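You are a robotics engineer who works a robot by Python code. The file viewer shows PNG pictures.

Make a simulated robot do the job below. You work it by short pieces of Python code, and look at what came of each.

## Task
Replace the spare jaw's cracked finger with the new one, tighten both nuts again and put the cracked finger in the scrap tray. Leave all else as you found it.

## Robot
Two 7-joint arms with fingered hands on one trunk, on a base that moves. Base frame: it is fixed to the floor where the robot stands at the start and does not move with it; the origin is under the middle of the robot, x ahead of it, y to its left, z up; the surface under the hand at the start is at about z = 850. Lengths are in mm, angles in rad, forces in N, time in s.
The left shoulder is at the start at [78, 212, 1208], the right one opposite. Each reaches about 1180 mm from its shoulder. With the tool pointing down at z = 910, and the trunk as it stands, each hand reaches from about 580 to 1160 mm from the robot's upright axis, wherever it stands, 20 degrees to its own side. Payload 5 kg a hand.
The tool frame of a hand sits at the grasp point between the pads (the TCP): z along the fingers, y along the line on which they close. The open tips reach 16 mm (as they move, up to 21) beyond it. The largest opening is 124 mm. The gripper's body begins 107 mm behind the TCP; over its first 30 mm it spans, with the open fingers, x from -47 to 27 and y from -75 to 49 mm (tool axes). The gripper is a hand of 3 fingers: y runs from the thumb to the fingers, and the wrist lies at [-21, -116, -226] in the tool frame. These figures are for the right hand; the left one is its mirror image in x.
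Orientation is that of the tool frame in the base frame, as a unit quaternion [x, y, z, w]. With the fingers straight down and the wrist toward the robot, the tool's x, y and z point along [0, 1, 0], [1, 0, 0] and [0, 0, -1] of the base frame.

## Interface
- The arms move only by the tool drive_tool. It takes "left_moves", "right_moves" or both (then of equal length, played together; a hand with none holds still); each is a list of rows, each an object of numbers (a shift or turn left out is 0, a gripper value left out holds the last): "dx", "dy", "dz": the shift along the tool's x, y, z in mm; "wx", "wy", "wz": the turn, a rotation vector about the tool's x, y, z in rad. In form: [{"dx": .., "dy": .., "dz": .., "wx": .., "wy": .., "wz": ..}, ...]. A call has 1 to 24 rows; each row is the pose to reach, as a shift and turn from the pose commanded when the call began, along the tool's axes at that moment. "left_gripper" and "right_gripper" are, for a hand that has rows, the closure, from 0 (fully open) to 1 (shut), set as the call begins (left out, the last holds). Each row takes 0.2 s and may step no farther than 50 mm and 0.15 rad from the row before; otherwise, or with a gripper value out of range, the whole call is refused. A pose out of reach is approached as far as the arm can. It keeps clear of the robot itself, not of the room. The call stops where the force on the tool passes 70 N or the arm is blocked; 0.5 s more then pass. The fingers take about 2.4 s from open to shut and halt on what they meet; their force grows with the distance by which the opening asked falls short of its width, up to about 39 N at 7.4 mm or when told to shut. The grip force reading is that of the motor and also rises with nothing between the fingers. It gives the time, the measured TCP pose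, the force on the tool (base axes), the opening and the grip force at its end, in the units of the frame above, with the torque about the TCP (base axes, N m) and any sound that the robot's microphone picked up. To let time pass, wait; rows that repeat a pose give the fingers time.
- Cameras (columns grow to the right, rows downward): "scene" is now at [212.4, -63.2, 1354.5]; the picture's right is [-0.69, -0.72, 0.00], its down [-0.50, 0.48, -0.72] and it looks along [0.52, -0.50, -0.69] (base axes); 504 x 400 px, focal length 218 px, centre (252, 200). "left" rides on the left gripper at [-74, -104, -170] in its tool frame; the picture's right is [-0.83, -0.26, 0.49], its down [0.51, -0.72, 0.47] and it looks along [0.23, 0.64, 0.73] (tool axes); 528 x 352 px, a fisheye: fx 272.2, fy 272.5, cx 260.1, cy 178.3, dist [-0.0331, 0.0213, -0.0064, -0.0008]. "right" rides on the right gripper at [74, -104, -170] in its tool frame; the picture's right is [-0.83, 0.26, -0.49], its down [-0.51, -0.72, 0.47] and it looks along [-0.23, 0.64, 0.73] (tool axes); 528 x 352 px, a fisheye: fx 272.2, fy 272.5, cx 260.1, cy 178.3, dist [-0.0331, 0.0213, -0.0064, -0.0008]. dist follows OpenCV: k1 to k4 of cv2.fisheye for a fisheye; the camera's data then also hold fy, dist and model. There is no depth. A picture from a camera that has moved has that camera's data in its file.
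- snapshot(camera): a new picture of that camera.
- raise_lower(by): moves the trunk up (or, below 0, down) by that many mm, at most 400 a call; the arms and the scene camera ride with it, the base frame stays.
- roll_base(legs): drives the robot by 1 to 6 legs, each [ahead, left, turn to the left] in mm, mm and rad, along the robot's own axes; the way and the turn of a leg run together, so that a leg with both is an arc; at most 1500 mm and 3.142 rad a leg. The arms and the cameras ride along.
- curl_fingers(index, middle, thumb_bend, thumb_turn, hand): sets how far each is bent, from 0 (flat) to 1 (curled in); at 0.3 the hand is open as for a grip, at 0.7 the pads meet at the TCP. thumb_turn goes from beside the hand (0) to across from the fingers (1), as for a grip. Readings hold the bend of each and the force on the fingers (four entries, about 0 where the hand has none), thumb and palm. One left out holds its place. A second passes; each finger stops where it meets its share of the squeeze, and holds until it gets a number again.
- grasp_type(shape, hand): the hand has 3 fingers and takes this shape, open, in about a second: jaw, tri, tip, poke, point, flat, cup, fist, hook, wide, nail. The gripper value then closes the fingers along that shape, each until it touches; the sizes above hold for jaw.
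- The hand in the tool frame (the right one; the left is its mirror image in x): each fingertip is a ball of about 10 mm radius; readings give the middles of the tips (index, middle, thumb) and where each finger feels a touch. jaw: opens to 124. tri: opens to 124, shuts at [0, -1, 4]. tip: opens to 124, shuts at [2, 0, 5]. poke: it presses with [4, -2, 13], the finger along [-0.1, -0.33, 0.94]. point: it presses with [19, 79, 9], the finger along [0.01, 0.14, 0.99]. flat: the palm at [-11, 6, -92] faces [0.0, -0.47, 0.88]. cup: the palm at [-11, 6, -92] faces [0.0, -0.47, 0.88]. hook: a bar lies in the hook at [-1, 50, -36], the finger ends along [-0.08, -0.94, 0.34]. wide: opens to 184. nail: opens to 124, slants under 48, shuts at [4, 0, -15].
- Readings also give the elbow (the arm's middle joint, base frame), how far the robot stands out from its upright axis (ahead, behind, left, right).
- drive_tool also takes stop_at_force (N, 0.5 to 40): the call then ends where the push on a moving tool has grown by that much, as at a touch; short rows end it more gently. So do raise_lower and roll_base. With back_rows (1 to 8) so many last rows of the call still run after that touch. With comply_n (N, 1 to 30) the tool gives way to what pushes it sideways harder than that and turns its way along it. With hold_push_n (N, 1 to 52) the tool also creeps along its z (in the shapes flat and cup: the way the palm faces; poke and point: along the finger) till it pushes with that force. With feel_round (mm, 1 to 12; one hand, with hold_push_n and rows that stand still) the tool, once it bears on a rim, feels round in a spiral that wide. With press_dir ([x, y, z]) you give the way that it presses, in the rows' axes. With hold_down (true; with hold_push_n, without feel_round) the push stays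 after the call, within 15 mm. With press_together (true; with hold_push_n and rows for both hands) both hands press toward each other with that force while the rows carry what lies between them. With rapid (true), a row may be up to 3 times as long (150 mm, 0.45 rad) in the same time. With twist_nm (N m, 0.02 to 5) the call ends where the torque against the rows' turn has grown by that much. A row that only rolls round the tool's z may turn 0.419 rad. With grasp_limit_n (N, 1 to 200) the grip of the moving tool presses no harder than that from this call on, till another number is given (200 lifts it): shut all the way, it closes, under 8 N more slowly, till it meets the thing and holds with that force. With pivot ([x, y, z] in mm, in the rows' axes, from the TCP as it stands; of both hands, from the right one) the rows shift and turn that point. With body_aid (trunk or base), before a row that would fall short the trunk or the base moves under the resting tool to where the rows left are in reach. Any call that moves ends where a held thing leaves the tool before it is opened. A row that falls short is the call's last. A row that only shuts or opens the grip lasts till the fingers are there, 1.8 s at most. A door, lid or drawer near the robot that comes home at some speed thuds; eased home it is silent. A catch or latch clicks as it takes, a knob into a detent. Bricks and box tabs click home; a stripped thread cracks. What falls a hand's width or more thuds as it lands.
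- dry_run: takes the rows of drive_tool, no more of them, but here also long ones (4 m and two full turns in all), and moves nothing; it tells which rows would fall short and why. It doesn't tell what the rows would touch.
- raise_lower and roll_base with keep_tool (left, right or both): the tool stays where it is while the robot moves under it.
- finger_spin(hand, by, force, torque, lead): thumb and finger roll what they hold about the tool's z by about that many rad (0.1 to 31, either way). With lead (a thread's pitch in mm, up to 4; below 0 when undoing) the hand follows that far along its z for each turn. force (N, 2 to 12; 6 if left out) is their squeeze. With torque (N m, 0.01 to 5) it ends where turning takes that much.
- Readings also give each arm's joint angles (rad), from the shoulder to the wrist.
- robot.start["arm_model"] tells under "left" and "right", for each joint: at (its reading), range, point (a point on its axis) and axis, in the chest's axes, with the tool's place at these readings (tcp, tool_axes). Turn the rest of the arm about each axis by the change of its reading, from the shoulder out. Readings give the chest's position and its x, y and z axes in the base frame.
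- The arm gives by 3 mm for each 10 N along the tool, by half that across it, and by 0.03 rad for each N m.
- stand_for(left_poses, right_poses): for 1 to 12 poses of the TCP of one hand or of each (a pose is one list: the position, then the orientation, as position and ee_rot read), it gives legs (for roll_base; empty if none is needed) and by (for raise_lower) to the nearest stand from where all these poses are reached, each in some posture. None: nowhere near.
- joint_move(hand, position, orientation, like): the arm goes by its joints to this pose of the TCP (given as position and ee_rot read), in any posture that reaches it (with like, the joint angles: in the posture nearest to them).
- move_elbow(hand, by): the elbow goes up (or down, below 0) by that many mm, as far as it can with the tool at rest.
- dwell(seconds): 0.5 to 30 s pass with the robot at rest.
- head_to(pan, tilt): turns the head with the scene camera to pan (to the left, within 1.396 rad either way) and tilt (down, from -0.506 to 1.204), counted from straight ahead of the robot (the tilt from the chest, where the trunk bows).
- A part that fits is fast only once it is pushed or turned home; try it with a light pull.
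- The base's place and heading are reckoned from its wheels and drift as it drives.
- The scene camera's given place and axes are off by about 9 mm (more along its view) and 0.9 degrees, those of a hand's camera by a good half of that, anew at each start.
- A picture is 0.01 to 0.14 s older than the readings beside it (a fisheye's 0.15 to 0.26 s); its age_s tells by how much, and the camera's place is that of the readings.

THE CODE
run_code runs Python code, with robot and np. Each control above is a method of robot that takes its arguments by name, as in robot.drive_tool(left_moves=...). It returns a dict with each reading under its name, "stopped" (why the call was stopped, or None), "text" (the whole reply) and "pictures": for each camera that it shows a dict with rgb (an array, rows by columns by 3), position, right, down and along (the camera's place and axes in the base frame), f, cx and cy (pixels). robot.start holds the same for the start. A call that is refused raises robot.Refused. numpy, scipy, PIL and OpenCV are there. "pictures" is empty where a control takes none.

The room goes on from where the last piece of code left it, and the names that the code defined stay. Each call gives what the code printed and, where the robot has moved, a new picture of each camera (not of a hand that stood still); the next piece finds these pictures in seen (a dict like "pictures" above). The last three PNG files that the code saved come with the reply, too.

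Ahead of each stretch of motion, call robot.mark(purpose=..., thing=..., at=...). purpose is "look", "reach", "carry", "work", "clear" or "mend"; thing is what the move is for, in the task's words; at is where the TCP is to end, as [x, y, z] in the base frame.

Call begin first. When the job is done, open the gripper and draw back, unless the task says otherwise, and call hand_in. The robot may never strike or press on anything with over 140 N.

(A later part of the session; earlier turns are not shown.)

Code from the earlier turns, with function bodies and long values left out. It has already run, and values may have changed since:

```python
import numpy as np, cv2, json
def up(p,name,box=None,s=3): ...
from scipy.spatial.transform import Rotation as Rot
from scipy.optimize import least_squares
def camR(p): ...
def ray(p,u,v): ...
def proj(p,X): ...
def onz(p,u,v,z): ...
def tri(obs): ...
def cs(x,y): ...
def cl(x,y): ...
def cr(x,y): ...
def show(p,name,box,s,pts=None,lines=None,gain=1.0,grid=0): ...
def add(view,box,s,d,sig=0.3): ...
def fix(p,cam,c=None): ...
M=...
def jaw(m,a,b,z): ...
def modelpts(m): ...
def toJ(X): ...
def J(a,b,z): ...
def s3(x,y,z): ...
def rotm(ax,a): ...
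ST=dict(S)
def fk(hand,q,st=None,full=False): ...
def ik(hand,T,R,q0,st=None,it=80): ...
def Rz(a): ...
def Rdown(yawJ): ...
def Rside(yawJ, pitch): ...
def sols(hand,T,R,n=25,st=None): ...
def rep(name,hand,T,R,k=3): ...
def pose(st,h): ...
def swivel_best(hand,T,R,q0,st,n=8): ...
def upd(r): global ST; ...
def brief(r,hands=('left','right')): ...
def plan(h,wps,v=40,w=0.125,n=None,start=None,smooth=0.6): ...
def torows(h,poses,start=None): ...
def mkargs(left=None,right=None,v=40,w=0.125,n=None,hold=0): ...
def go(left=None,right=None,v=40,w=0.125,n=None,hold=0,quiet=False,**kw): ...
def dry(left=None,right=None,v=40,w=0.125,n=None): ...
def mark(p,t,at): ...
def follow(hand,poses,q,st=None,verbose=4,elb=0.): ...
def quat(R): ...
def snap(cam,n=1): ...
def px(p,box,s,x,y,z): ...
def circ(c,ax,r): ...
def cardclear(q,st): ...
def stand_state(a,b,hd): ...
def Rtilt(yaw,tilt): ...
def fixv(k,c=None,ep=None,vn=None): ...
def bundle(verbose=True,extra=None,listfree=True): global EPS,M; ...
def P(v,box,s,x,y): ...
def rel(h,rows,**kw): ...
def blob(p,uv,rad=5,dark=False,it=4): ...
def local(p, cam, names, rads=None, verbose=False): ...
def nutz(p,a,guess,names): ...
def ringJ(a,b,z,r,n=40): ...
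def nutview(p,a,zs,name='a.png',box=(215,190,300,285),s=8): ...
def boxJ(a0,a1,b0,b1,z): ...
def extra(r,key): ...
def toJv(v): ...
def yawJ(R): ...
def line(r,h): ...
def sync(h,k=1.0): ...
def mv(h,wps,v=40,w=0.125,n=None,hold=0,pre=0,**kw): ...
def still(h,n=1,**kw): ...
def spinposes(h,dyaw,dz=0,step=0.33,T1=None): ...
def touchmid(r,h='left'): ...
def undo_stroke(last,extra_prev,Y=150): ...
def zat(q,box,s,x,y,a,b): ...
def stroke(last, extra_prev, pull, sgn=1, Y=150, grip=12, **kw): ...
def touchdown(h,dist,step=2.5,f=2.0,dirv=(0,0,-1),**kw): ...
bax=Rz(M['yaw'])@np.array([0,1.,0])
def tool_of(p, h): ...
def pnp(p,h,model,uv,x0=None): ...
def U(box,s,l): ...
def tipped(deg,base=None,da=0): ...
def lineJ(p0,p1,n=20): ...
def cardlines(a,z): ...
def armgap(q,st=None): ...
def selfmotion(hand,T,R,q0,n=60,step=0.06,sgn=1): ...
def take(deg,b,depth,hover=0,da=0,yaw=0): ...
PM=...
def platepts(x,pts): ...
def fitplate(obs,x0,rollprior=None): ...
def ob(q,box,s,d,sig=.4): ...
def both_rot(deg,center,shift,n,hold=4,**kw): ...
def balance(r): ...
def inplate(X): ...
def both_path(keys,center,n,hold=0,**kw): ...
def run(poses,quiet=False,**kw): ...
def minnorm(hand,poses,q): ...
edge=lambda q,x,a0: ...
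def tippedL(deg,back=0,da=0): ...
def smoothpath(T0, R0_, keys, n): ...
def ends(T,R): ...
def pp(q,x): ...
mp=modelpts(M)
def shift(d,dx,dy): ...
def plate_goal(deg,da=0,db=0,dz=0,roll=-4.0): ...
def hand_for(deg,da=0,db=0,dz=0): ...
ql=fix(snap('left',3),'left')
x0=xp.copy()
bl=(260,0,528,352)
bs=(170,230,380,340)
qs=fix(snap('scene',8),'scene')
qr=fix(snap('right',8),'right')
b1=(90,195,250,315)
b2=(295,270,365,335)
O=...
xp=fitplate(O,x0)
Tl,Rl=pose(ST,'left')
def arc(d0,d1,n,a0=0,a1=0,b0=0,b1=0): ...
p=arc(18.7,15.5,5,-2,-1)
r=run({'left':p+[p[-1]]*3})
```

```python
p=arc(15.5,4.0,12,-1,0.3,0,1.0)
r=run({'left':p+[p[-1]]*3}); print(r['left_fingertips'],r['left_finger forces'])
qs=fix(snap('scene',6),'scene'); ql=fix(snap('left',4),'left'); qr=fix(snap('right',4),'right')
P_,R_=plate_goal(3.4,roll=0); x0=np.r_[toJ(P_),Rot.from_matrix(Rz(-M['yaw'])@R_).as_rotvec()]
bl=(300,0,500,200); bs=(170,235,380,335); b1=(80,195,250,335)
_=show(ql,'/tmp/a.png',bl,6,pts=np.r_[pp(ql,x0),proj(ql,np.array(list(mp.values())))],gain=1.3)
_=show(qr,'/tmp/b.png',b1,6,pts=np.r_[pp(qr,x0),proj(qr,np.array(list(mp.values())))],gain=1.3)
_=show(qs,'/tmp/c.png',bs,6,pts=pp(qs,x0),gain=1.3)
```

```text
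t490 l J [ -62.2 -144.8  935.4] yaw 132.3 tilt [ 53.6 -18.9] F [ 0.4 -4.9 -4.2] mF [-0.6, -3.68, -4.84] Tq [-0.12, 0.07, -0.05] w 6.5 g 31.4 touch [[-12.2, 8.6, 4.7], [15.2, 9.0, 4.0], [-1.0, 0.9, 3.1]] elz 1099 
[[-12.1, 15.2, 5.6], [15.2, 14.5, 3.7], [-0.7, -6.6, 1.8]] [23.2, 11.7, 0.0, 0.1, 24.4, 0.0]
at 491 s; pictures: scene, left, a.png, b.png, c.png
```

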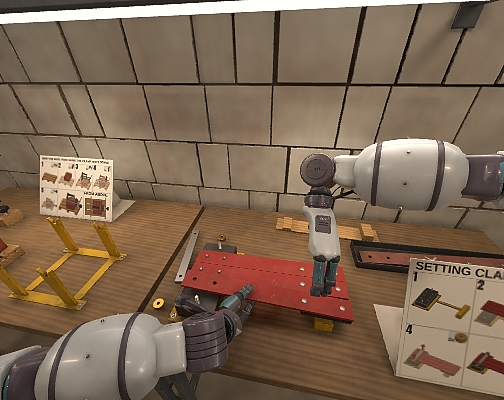

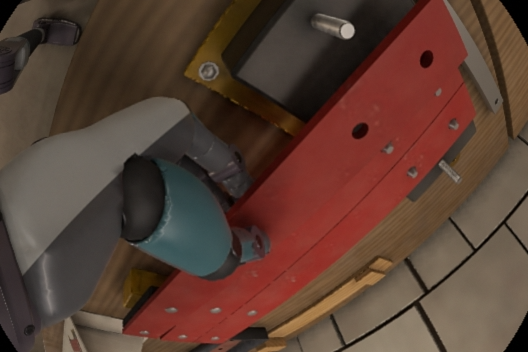

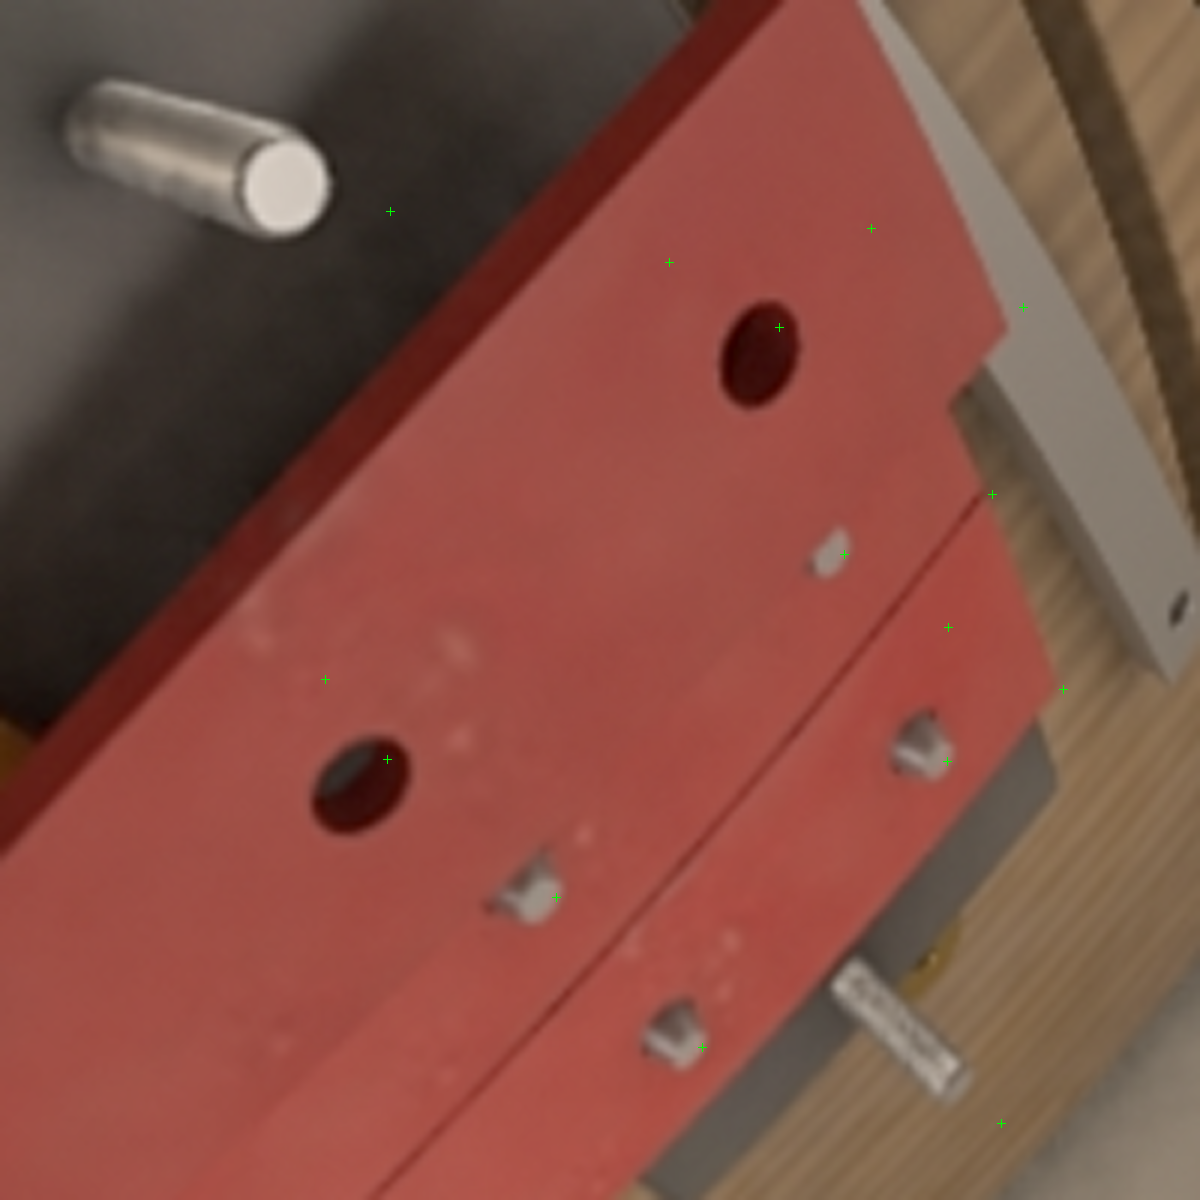

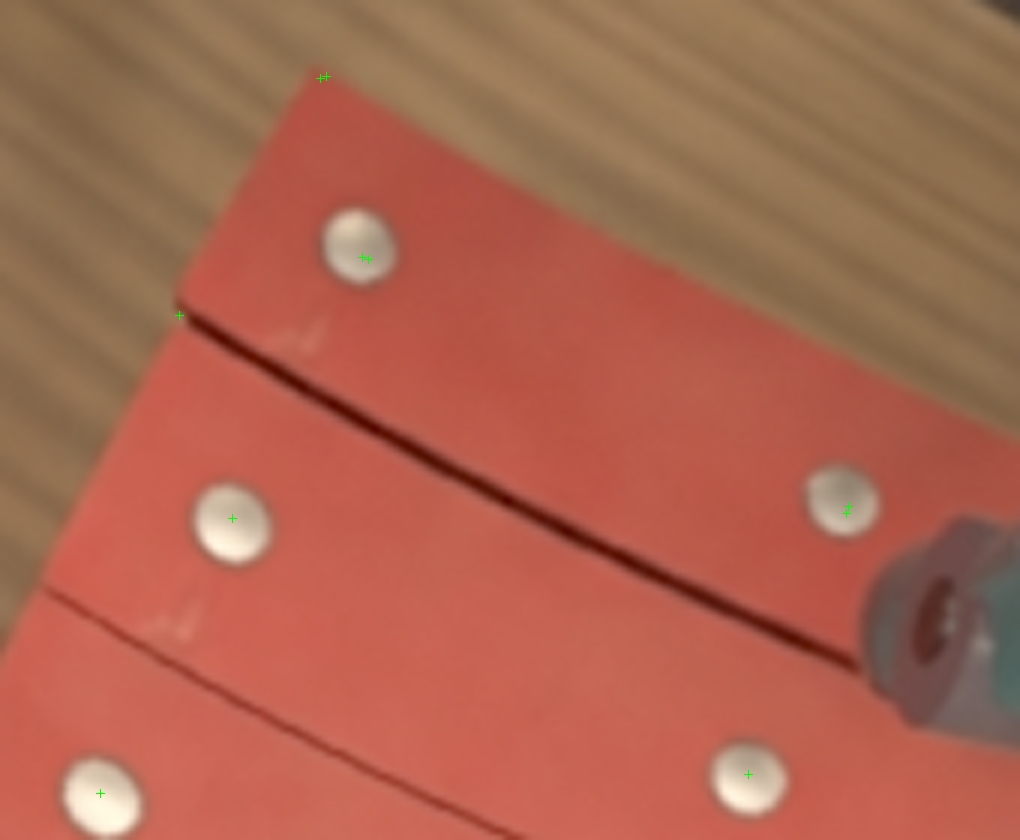

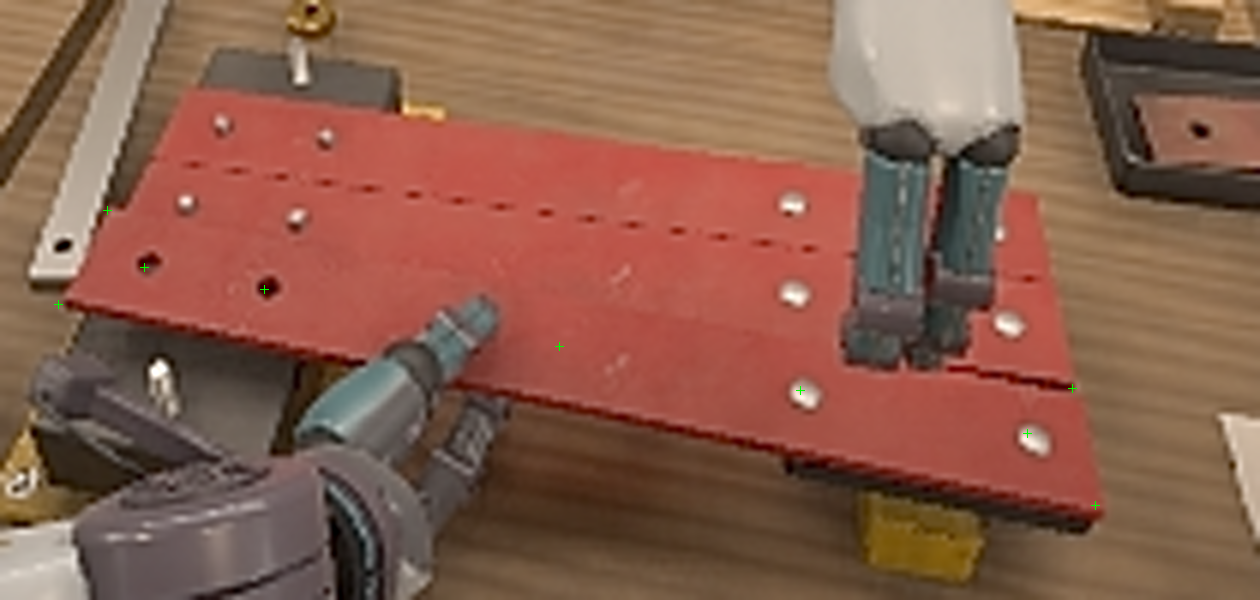

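```python
def refit(q,box,s,known,sp=1.5,sr=0.01):
    X=np.array([k for k,_ in known]); U=np.array([[box[0]+x/s-.5,box[1]+y/s-.5] for _,(x,y) in known])
    def f(c): return np.r_[((proj(fix(q,None,c),X)-U)/0.4).ravel(),c[:3]/sp,c[3:]/sr]
    c=least_squares(f,np.zeros(6),x_scale=[1,1,1,.01,.01,.01]).x; q2=fix(q,None,c)
    print('cam corr',np.round(c[:3],2).tolist(),np.round(np.degrees(c[3:]),2).tolist(),'res',np.round(proj(q2,X)-U,1).tolist()); return q2
SN=J(-112.2,0,944.5); SF=J(112.2,0,944.5)
ql2=refit(ql,bl,6,[(SN,(286,186)),(SF,(955,1083)),(mp['pinM_L'],(831,553)),(mp['pinM_R'],(541,902)),(mp['pinF_L'],(937,762)),(mp['pinF_R'],(688,1050)),(mp['rootMF'],(983,494)),(mp['rootF'],(1056,686))])
qs2=refit(qs,bs,6,[(mp['pinM_L'],(185,201)),(mp['pinM_R'],(297,216)),(mp['pinF_L'],(221,122)),(mp['pinF_R'],(324,135)),(mp['rivM1'],(794,293)),(mp['rivM2'],(1009,324)),(mp['rivF1'],(792,203)),(SN,(159,369))])
qr2=refit(qr,b1,6,[(mp['rivM1'],(749,778)),(mp['rivM2'],(232,523)),(mp['rivF2'],(102,797))])
O=ob(ql2,bl,6,{'hL':(760,355),'hR':(361,785),'rootF':(1008,326)},.4)+ob(qr2,b1,6,{'r1':(842,500),'r2':(360,245),'tipN':(319,66),'tipF':(175,298)},.4)+ob(qs2,bs,6,{'hL':(149,263),'hR':(268,287),'rootN':(63,300),'r1':(805,395),'r2':(1033,440)},.4)
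xp=fitplate(O,x0)
for n,v in dict(hL=(0,32.5,-8),hR=(0,-32.5,-8),r2=PM['r2'],tipF=PM['tipF'],padF=(29.3,-396,-22),padN=(-29.3,-396,-22),pinch=(0,-144,-4)).items(): print(n,toJ(platepts(xp,[v])[0]))
```

```text
cam corr [2.71, -1.42, 0.37] [-0.16, 0.02, 0.18] res [[0.3, 0.1], [0.3, 0.7], [-0.1, 0.0], [-0.2, -0.3], [-0.0, -0.2], [0.2, -0.1], [-0.3, -0.4], [-0.2, 0.3]]
cam corr [-0.03, 0.3, 0.82] [0.04, 0.05, 0.03] res [[0.2, -0.1], [-0.2, 0.0], [0.2, -0.0], [0.3, 0.1], [-0.1, 0.0], [-0.4, -0.1], [0.1, 0.0], [-0.1, 0.1]]
cam corr [0.05, -0.2, -0.08] [0.08, -0.0, 0.09] res [[-0.0, -0.0], [0.1, -0.1], [-0.1, 0.1]]
plate at holes [-57.6  -4.  943.1] rot deg [3.44, 0.79, -0.54] res [('hL', [0.0, -0.3]), ('hR', [-0.1, 0.3]), ('rootF', [-0.2, 0.6]), ('r1', [0.3, -0.3]), ('r2', [-0.1, -0.0]), ('tipN', [0.2, -0.1]), ('tipF', [0.3, 0.5]), ('hL', [-0.2, 0.3]), ('hR', [-0.2, 0.3]), ('rootN', [-0.2, 0.1]), ('r1', [-0.2, -0.2]), ('r2', [-0.1, -0.1])]
hL [-57.4  28.9 937. ]
hR [-58.  -36.  933.1]
r2 [ -61.7 -417.7  919.1]
tipF [ -32.6 -444.   916.3]
padF [ -32.5 -398.3  897. ]
padN [ -91.1 -397.7  897.8]
pinch [ -59.1 -147.5  930.4]
at 491 s; pictures: none, as the robot has not moved
```

```python
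p=arc(4.0,3.3,5,0.3,-0.7,1.0,6.5)
r=run({'left':p+[p[-1]]*3}); print(r['left_fingertips'],r['left_finger forces'])
qs=fix(snap('scene',6),'scene'); ql=fix(snap('left',4),'left'); qr=fix(snap('right',4),'right')
_=show(ql,'/tmp/a.png',bl,6,gain=1.3)
_=show(qr,'/tmp/b.png',b1,6,gain=1.3)
_=show(qs,'/tmp/c.png',bs,6,gain=1.3)
```

```text
t493 l J [ -62.9 -139.1  931. ] yaw 136.9 tilt [ 53.6 -19. ] F [-0.1 -6.1 -4.7] mF [0.11, -3.28, -4.1] Tq [-0.2, 0.06, -0.06] w 6.1 g 31.9 touch [[-14.6, 7.9, 4.3], [16.1, 7.3, 2.8], [-2.4, -0.1, 3.5]] elz 1100 
[[-14.8, 13.7, 4.0], [15.6, 14.0, 4.5], [-1.8, -7.8, 2.4]] [25.7, 10.2, 0.1, 0.0, 25.6, 0.0]
at 493 s; pictures: scene, left, a.png, b.png, c.png
```

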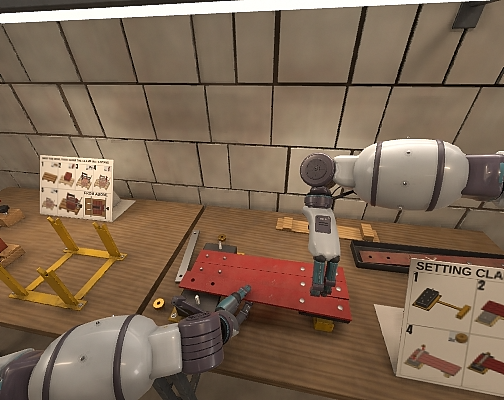

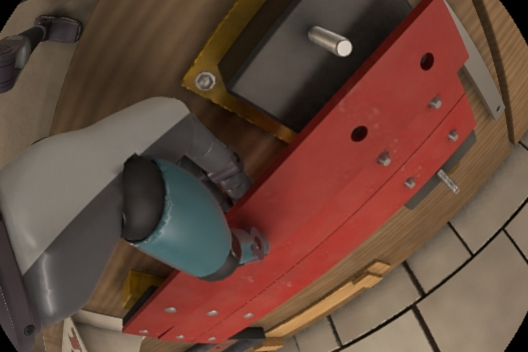

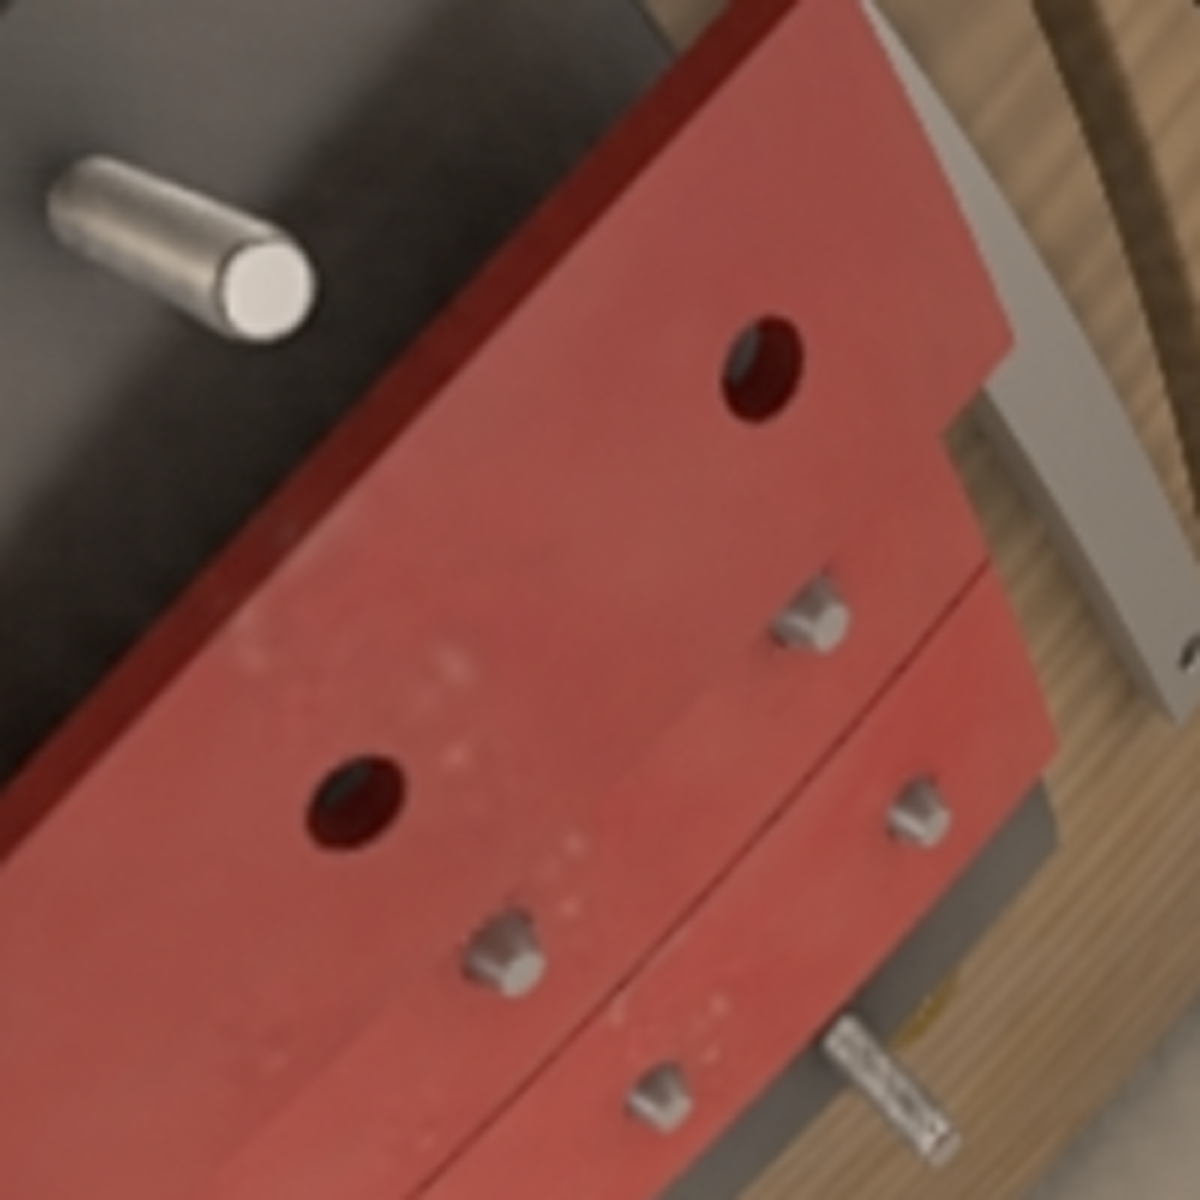

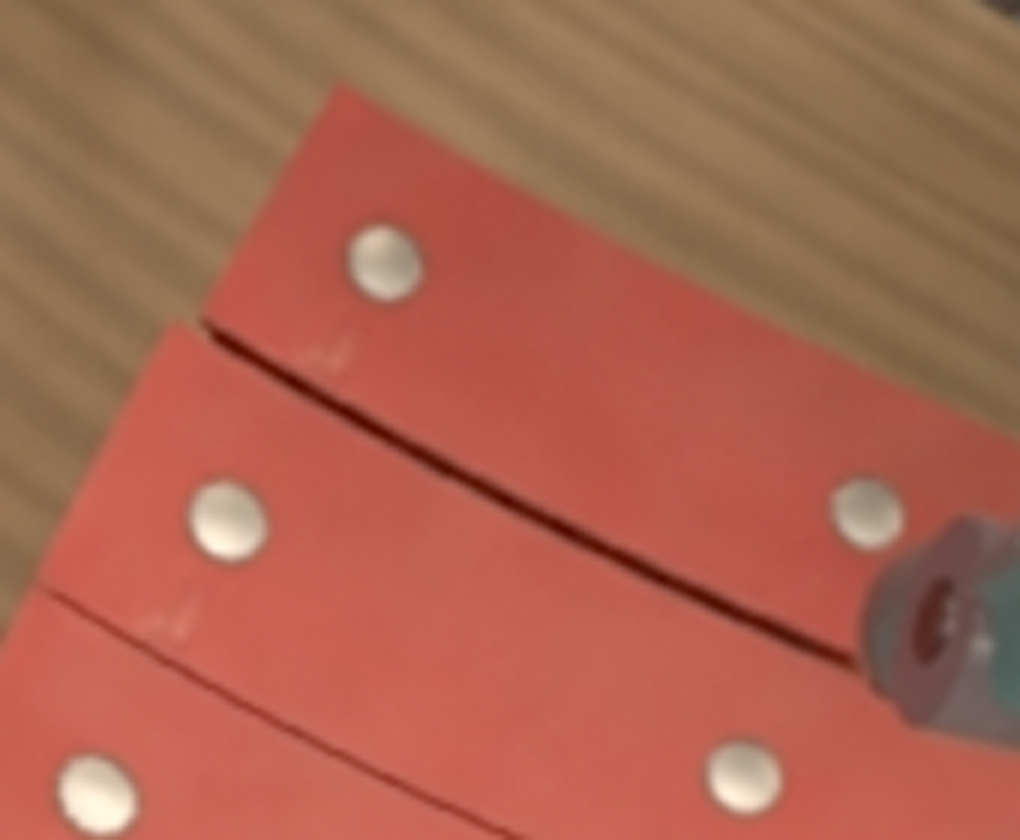

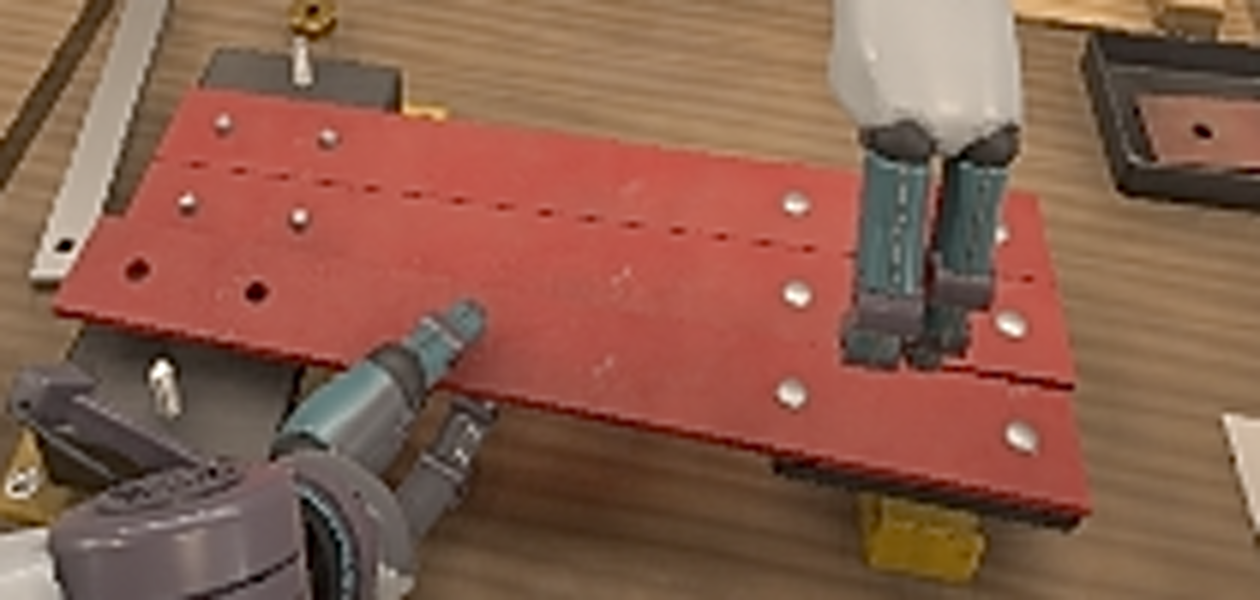

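```python
ql2=refit(ql,bl,6,[(SN,(267,290)),(SF,(944,1146)),(mp['pinM_L'],(828,631)),(mp['pinM_R'],(521,974)),(mp['pinF_L'],(934,828)),(mp['pinF_R'],(675,1113)),(mp['rootMF'],(988,559)),(mp['rootF'],(1059,746))])
qs2=refit(qs,bs,6,[(mp['pinM_L'],(187,201)),(mp['pinM_R'],(299,216)),(mp['pinF_L'],(223,122)),(mp['pinF_R'],(327,135)),(mp['rivM1'],(797,293)),(mp['rivM2'],(1011,324)),(mp['rivF1'],(795,203)),(SN,(161,369))])
qr2=refit(qr,b1,6,[(mp['rivM1'],(744,776)),(mp['rivM2'],(228,521)),(mp['rivF2'],(97,794))])
O=ob(ql2,bl,6,{'hL':(762,369),'hR':(356,803),'rootF':(1015,343)},.4)+ob(qr2,b1,6,{'r1':(867,513),'r2':(385,262),'tipN':(342,81),'tipF':(202,316)},.4)+ob(qs2,bs,6,{'hL':(138,269),'hR':(257,292),'rootN':(53,305),'r1':(792,394),'r2':(1021,437)},.4)
xp=fitplate(O,x0)
for n,v in dict(hL=(0,32.5,-8),hR=(0,-32.5,-8),r2=PM['r2'],tipF=PM['tipF'],padF=(29.3,-396,-22),padN=(-29.3,-396,-22),pinch=(0,-144,-4)).items(): print(n,toJ(platepts(xp,[v])[0]))
```

```text
cam corr [2.91, -2.68, -1.11] [-0.04, -0.12, 0.09] res [[0.1, 0.1], [0.2, 0.5], [0.1, -0.7], [0.3, -0.0], [-0.1, -0.1], [-0.1, -0.0], [-0.3, -0.2], [-0.4, 0.5]]
cam corr [-0.04, 0.33, 0.84] [0.04, 0.01, 0.05] res [[0.2, -0.1], [-0.1, 0.0], [0.2, -0.0], [0.1, 0.1], [-0.2, 0.0], [-0.2, -0.1], [-0.0, 0.0], [0.0, 0.1]]
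cam corr [0.07, -0.5, -0.07] [0.33, -0.01, 0.12] res [[0.0, -0.0], [0.0, -0.1], [-0.0, 0.1]]
plate at holes [-59.    3.2 938.9] rot deg [2.8, 0.3, -0.34] res [('hL', [-0.0, 0.0]), ('hR', [0.0, 0.3]), ('rootF', [-0.3, 0.4]), ('r1', [0.2, -0.4]), ('r2', [0.1, -0.1]), ('tipN', [0.2, 0.2]), ('tipF', [0.1, 0.4]), ('hL', [-0.2, 0.3]), ('hR', [-0.2, 0.2]), ('rootN', [-0.3, 0.5]), ('r1', [-0.1, -0.1]), ('r2', [-0.2, -0.1])]
hL [-58.9  36.1 932.5]
hR [-59.3 -28.8 929.3]
r2 [ -61.6 -410.7  919.4]
tipF [ -32.4 -436.9  917.2]
padF [ -32.3 -391.4  897.4]
padN [ -90.9 -391.   897.7]
pinch [ -59.9 -140.4  927.9]
at 493 s; pictures: none, as the robot has not moved
```

```python
p=arc(3.3,3.05,4,-0.7,-0.7,6.5,2.4)
r=run({'left':p+[p[-1]]*3}); print(r['left_fingertips'],r['left_finger forces'])
qs=fix(snap('scene',6),'scene'); ql=fix(snap('left',4),'left'); qr=fix(snap('right',4),'right')
_=show(ql,'/tmp/a.png',bl,6,gain=1.3)
_=show(qr,'/tmp/b.png',b1,6,gain=1.3)
_=show(qs,'/tmp/c.png',bs,6,gain=1.3)
```

```text
t494 l J [ -63.7 -138.5  929.4] yaw 133.5 tilt [ 53.7 -18.7] F [-0.2  5.3 -4.2] mF [-0.1, 5.2, -4.24] Tq [0.05, -0.02, 0.01] w 6.9 g 32.8 touch [[-9.1, 8.1, 3.8], [15.7, 8.6, 3.3], [-1.5, -0.6, 2.7]] elz 1097 
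[[-9.3, 14.0, 4.2], [16.2, 14.8, 4.1], [-0.4, -7.0, 2.8]] [22.8, 12.3, 0.1, 0.0, 24.9, 0.1]
at 494 s; pictures: scene, left, a.png, b.png, c.png
```

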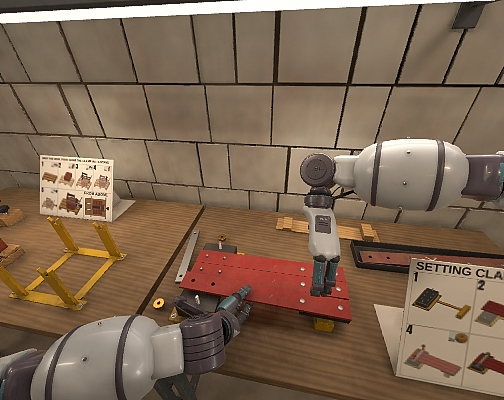

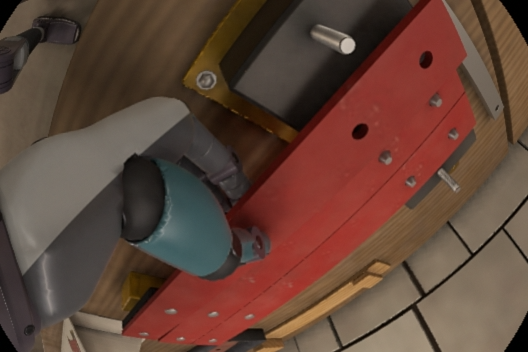

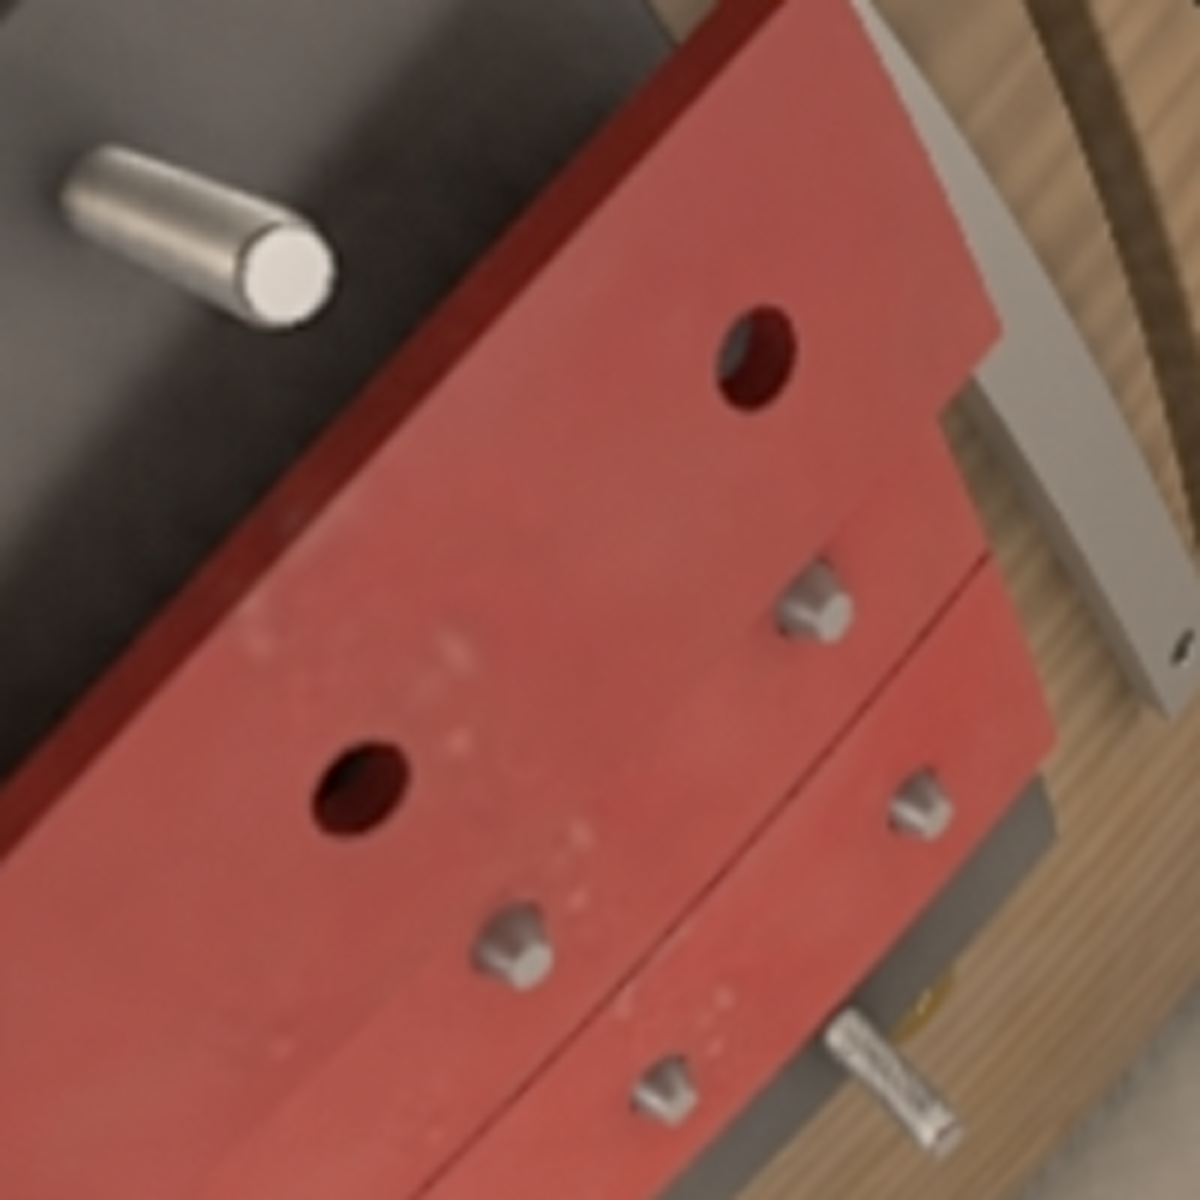

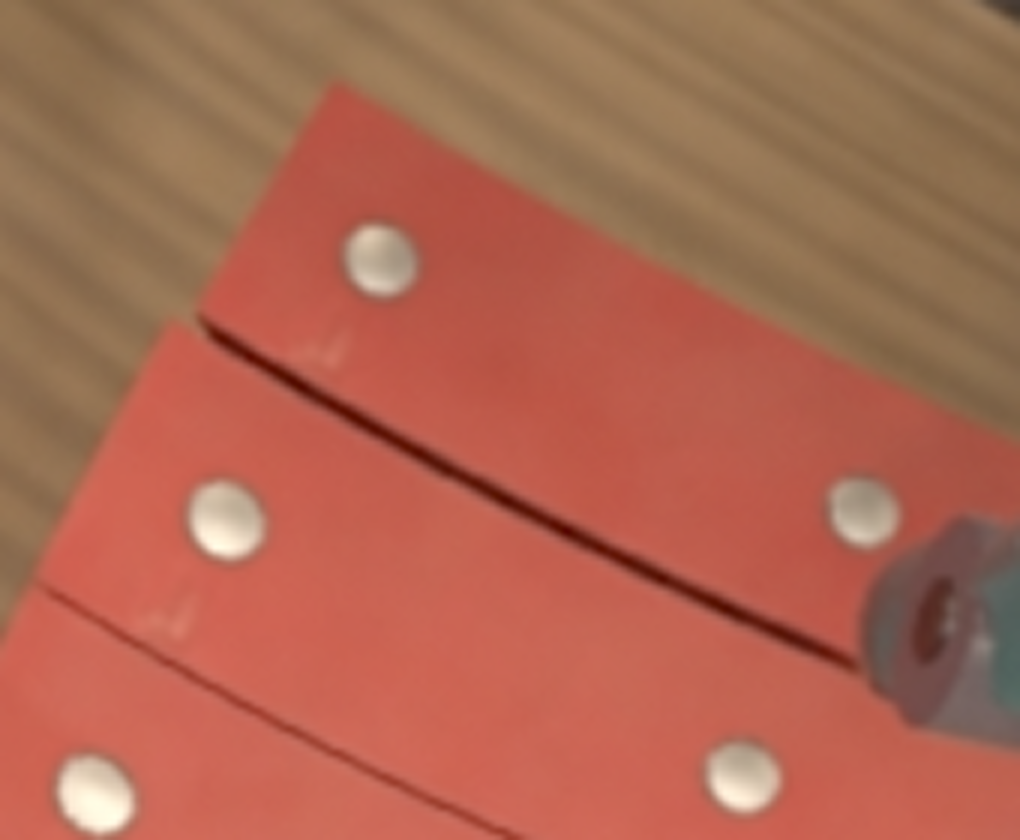

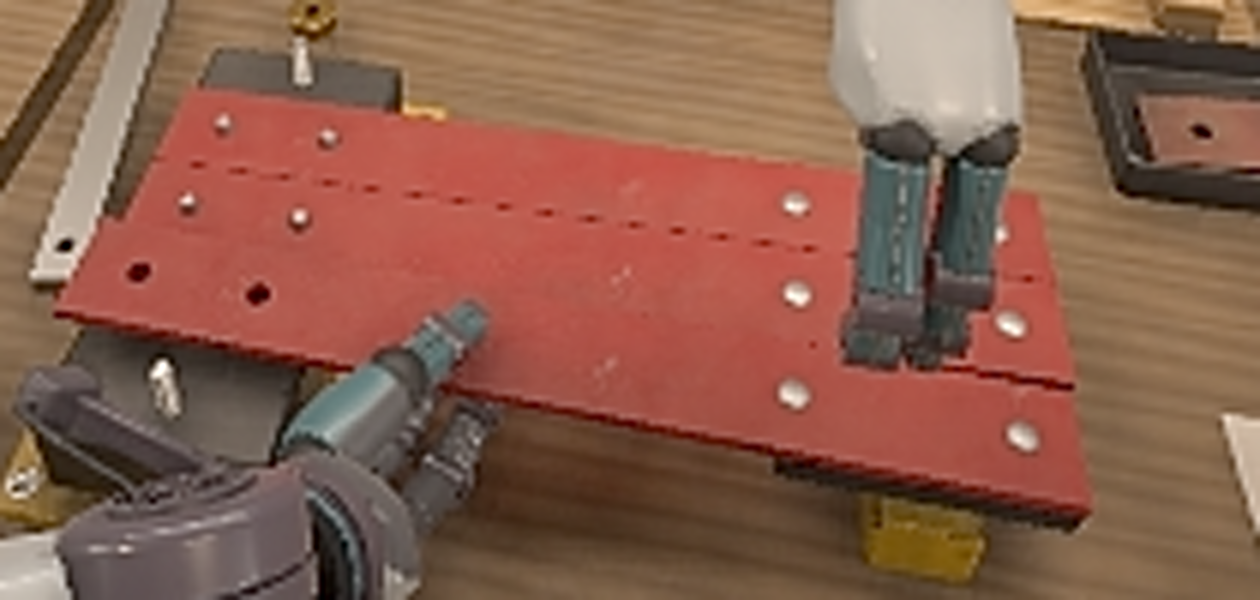

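```python
p=arc(3.05,2.9,3,-0.7,-0.5,2.4,-0.9)+arc(2.9,1.6,5,-0.5,-0.5,-0.9,-0.5)
r=run({'left':p+[p[-1]]*3},stop_at_force=12); print(r['left_fingertips'],r['left_finger forces'])
qs=fix(snap('scene',6),'scene'); ql=fix(snap('left',4),'left'); qr=fix(snap('right',4),'right')
_=show(ql,'/tmp/a.png',bl,6,gain=1.3)
_=show(qr,'/tmp/b.png',b1,6,gain=1.3)
_=show(qs,'/tmp/c.png',bs,6,gain=1.3)
```

```text
t496 l J [ -62.9 -142.7  924.8] yaw 143.2 tilt [ 53.6 -19. ] F [-0.1  4.4 -0.7] mF [0.33, 3.45, 0.19] Tq [0.06, -0.06, -0.01] w 7.0 g 31.7 touch [[-7.2, 8.2, 2.5], [15.7, 8.6, 3.4], [-1.4, -0.3, 2.9]] elz 1095 
[[-7.0, 14.3, 4.0], [15.9, 14.1, 4.2], [-1.2, -7.7, 2.8]] [19.8, 10.6, 0.1, 0.1, 27.0, 0.0]
at 496 s; pictures: scene, left, a.png, b.png, c.png
```

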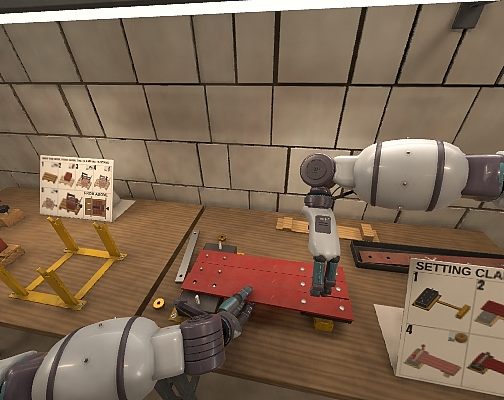

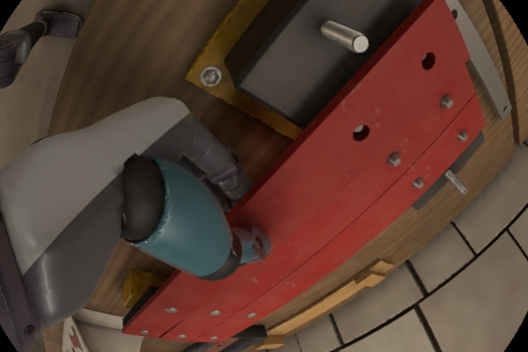

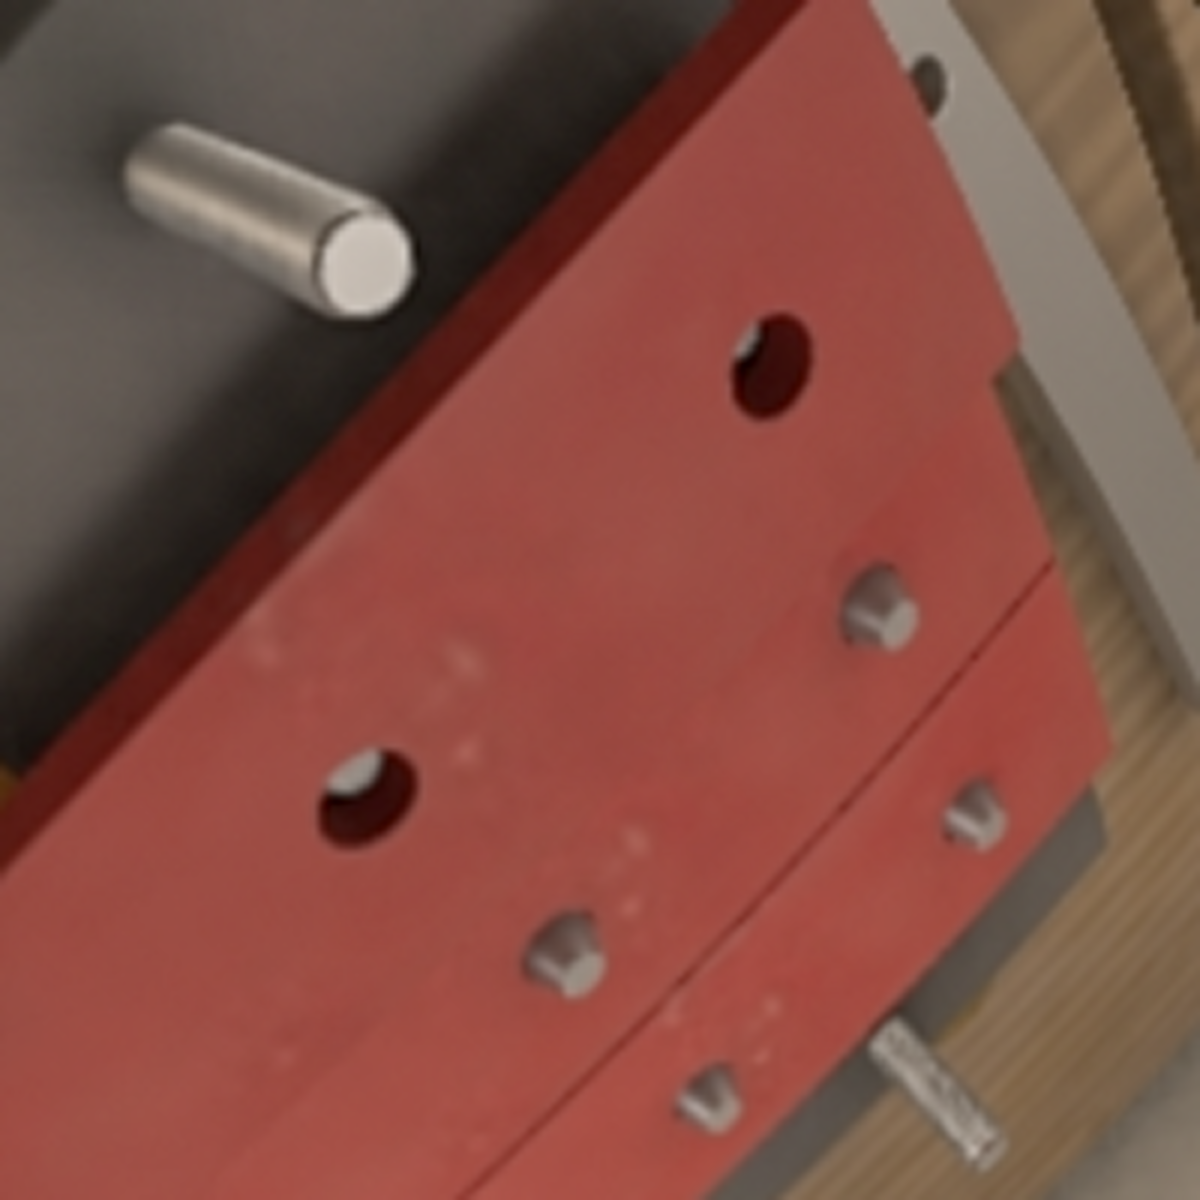

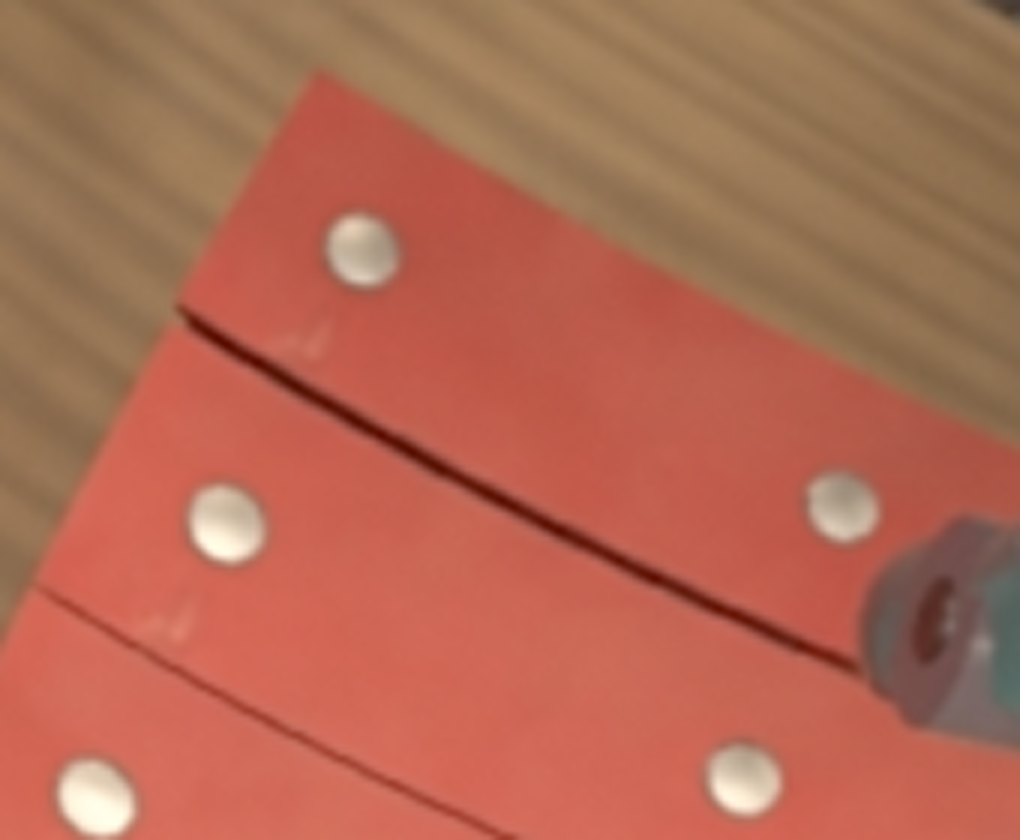

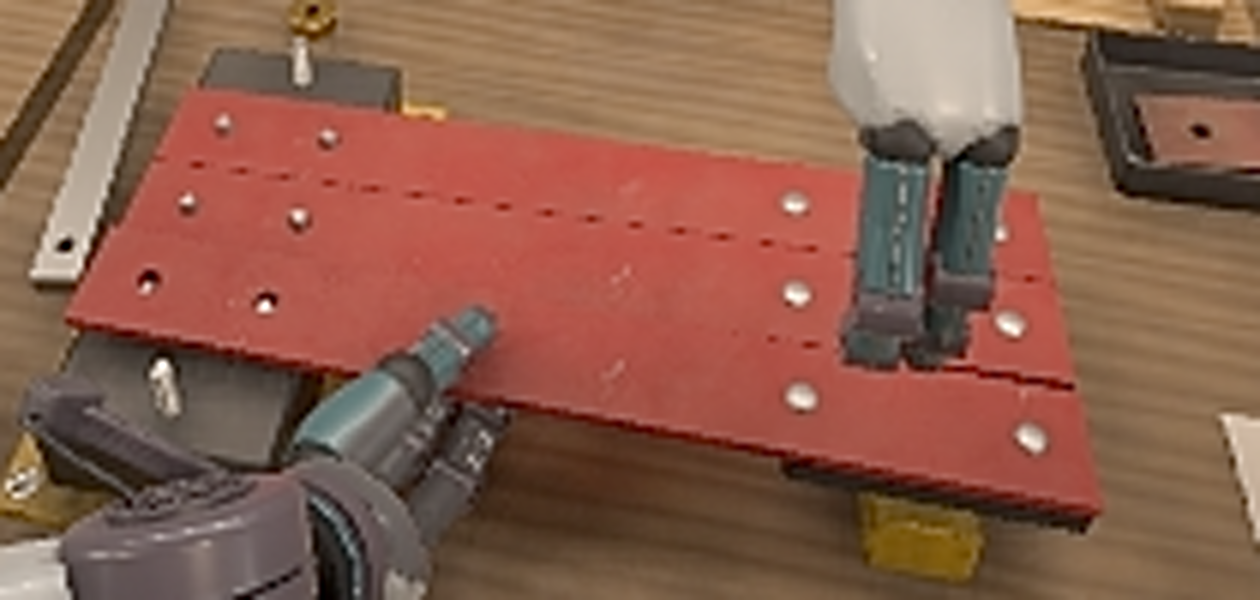

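```python
p=arc(1.6,0.0,7,-0.5,-0.5,-0.5,1.2)
r=run({'left':p+[p[-1]]*3},stop_at_force=16); print(r['left_fingertips'],r['left_finger forces'])
qs=fix(snap('scene',6),'scene'); ql=fix(snap('left',4),'left'); qr=fix(snap('right',4),'right')
_=show(ql,'/tmp/a.png',bl,6,gain=1.3)
_=show(qr,'/tmp/b.png',b1,6,gain=1.3)
_=show(qs,'/tmp/c.png',bs,6,gain=1.3)
```

```text
t499 l J [ -63.  -141.6  917.8] yaw 155.8 tilt [ 53.6 -19.4] F [-2.6  0.3 -3.9] mF [-1.59, 0.39, -2.13] Tq [0.02, -0.02, -0.03] w 6.9 g 31.5 touch [[-8.3, 7.0, 3.5], [15.5, 6.4, 3.1], [-0.7, -1.0, 4.9]] elz 1094 
[[-7.8, 13.3, 4.4], [14.4, 13.3, 4.7], [-1.2, -7.7, 2.8]] [21.7, 11.6, 0.0, 0.1, 23.9, 0.0]
at 499 s; pictures: scene, left, a.png, b.png, c.png
```

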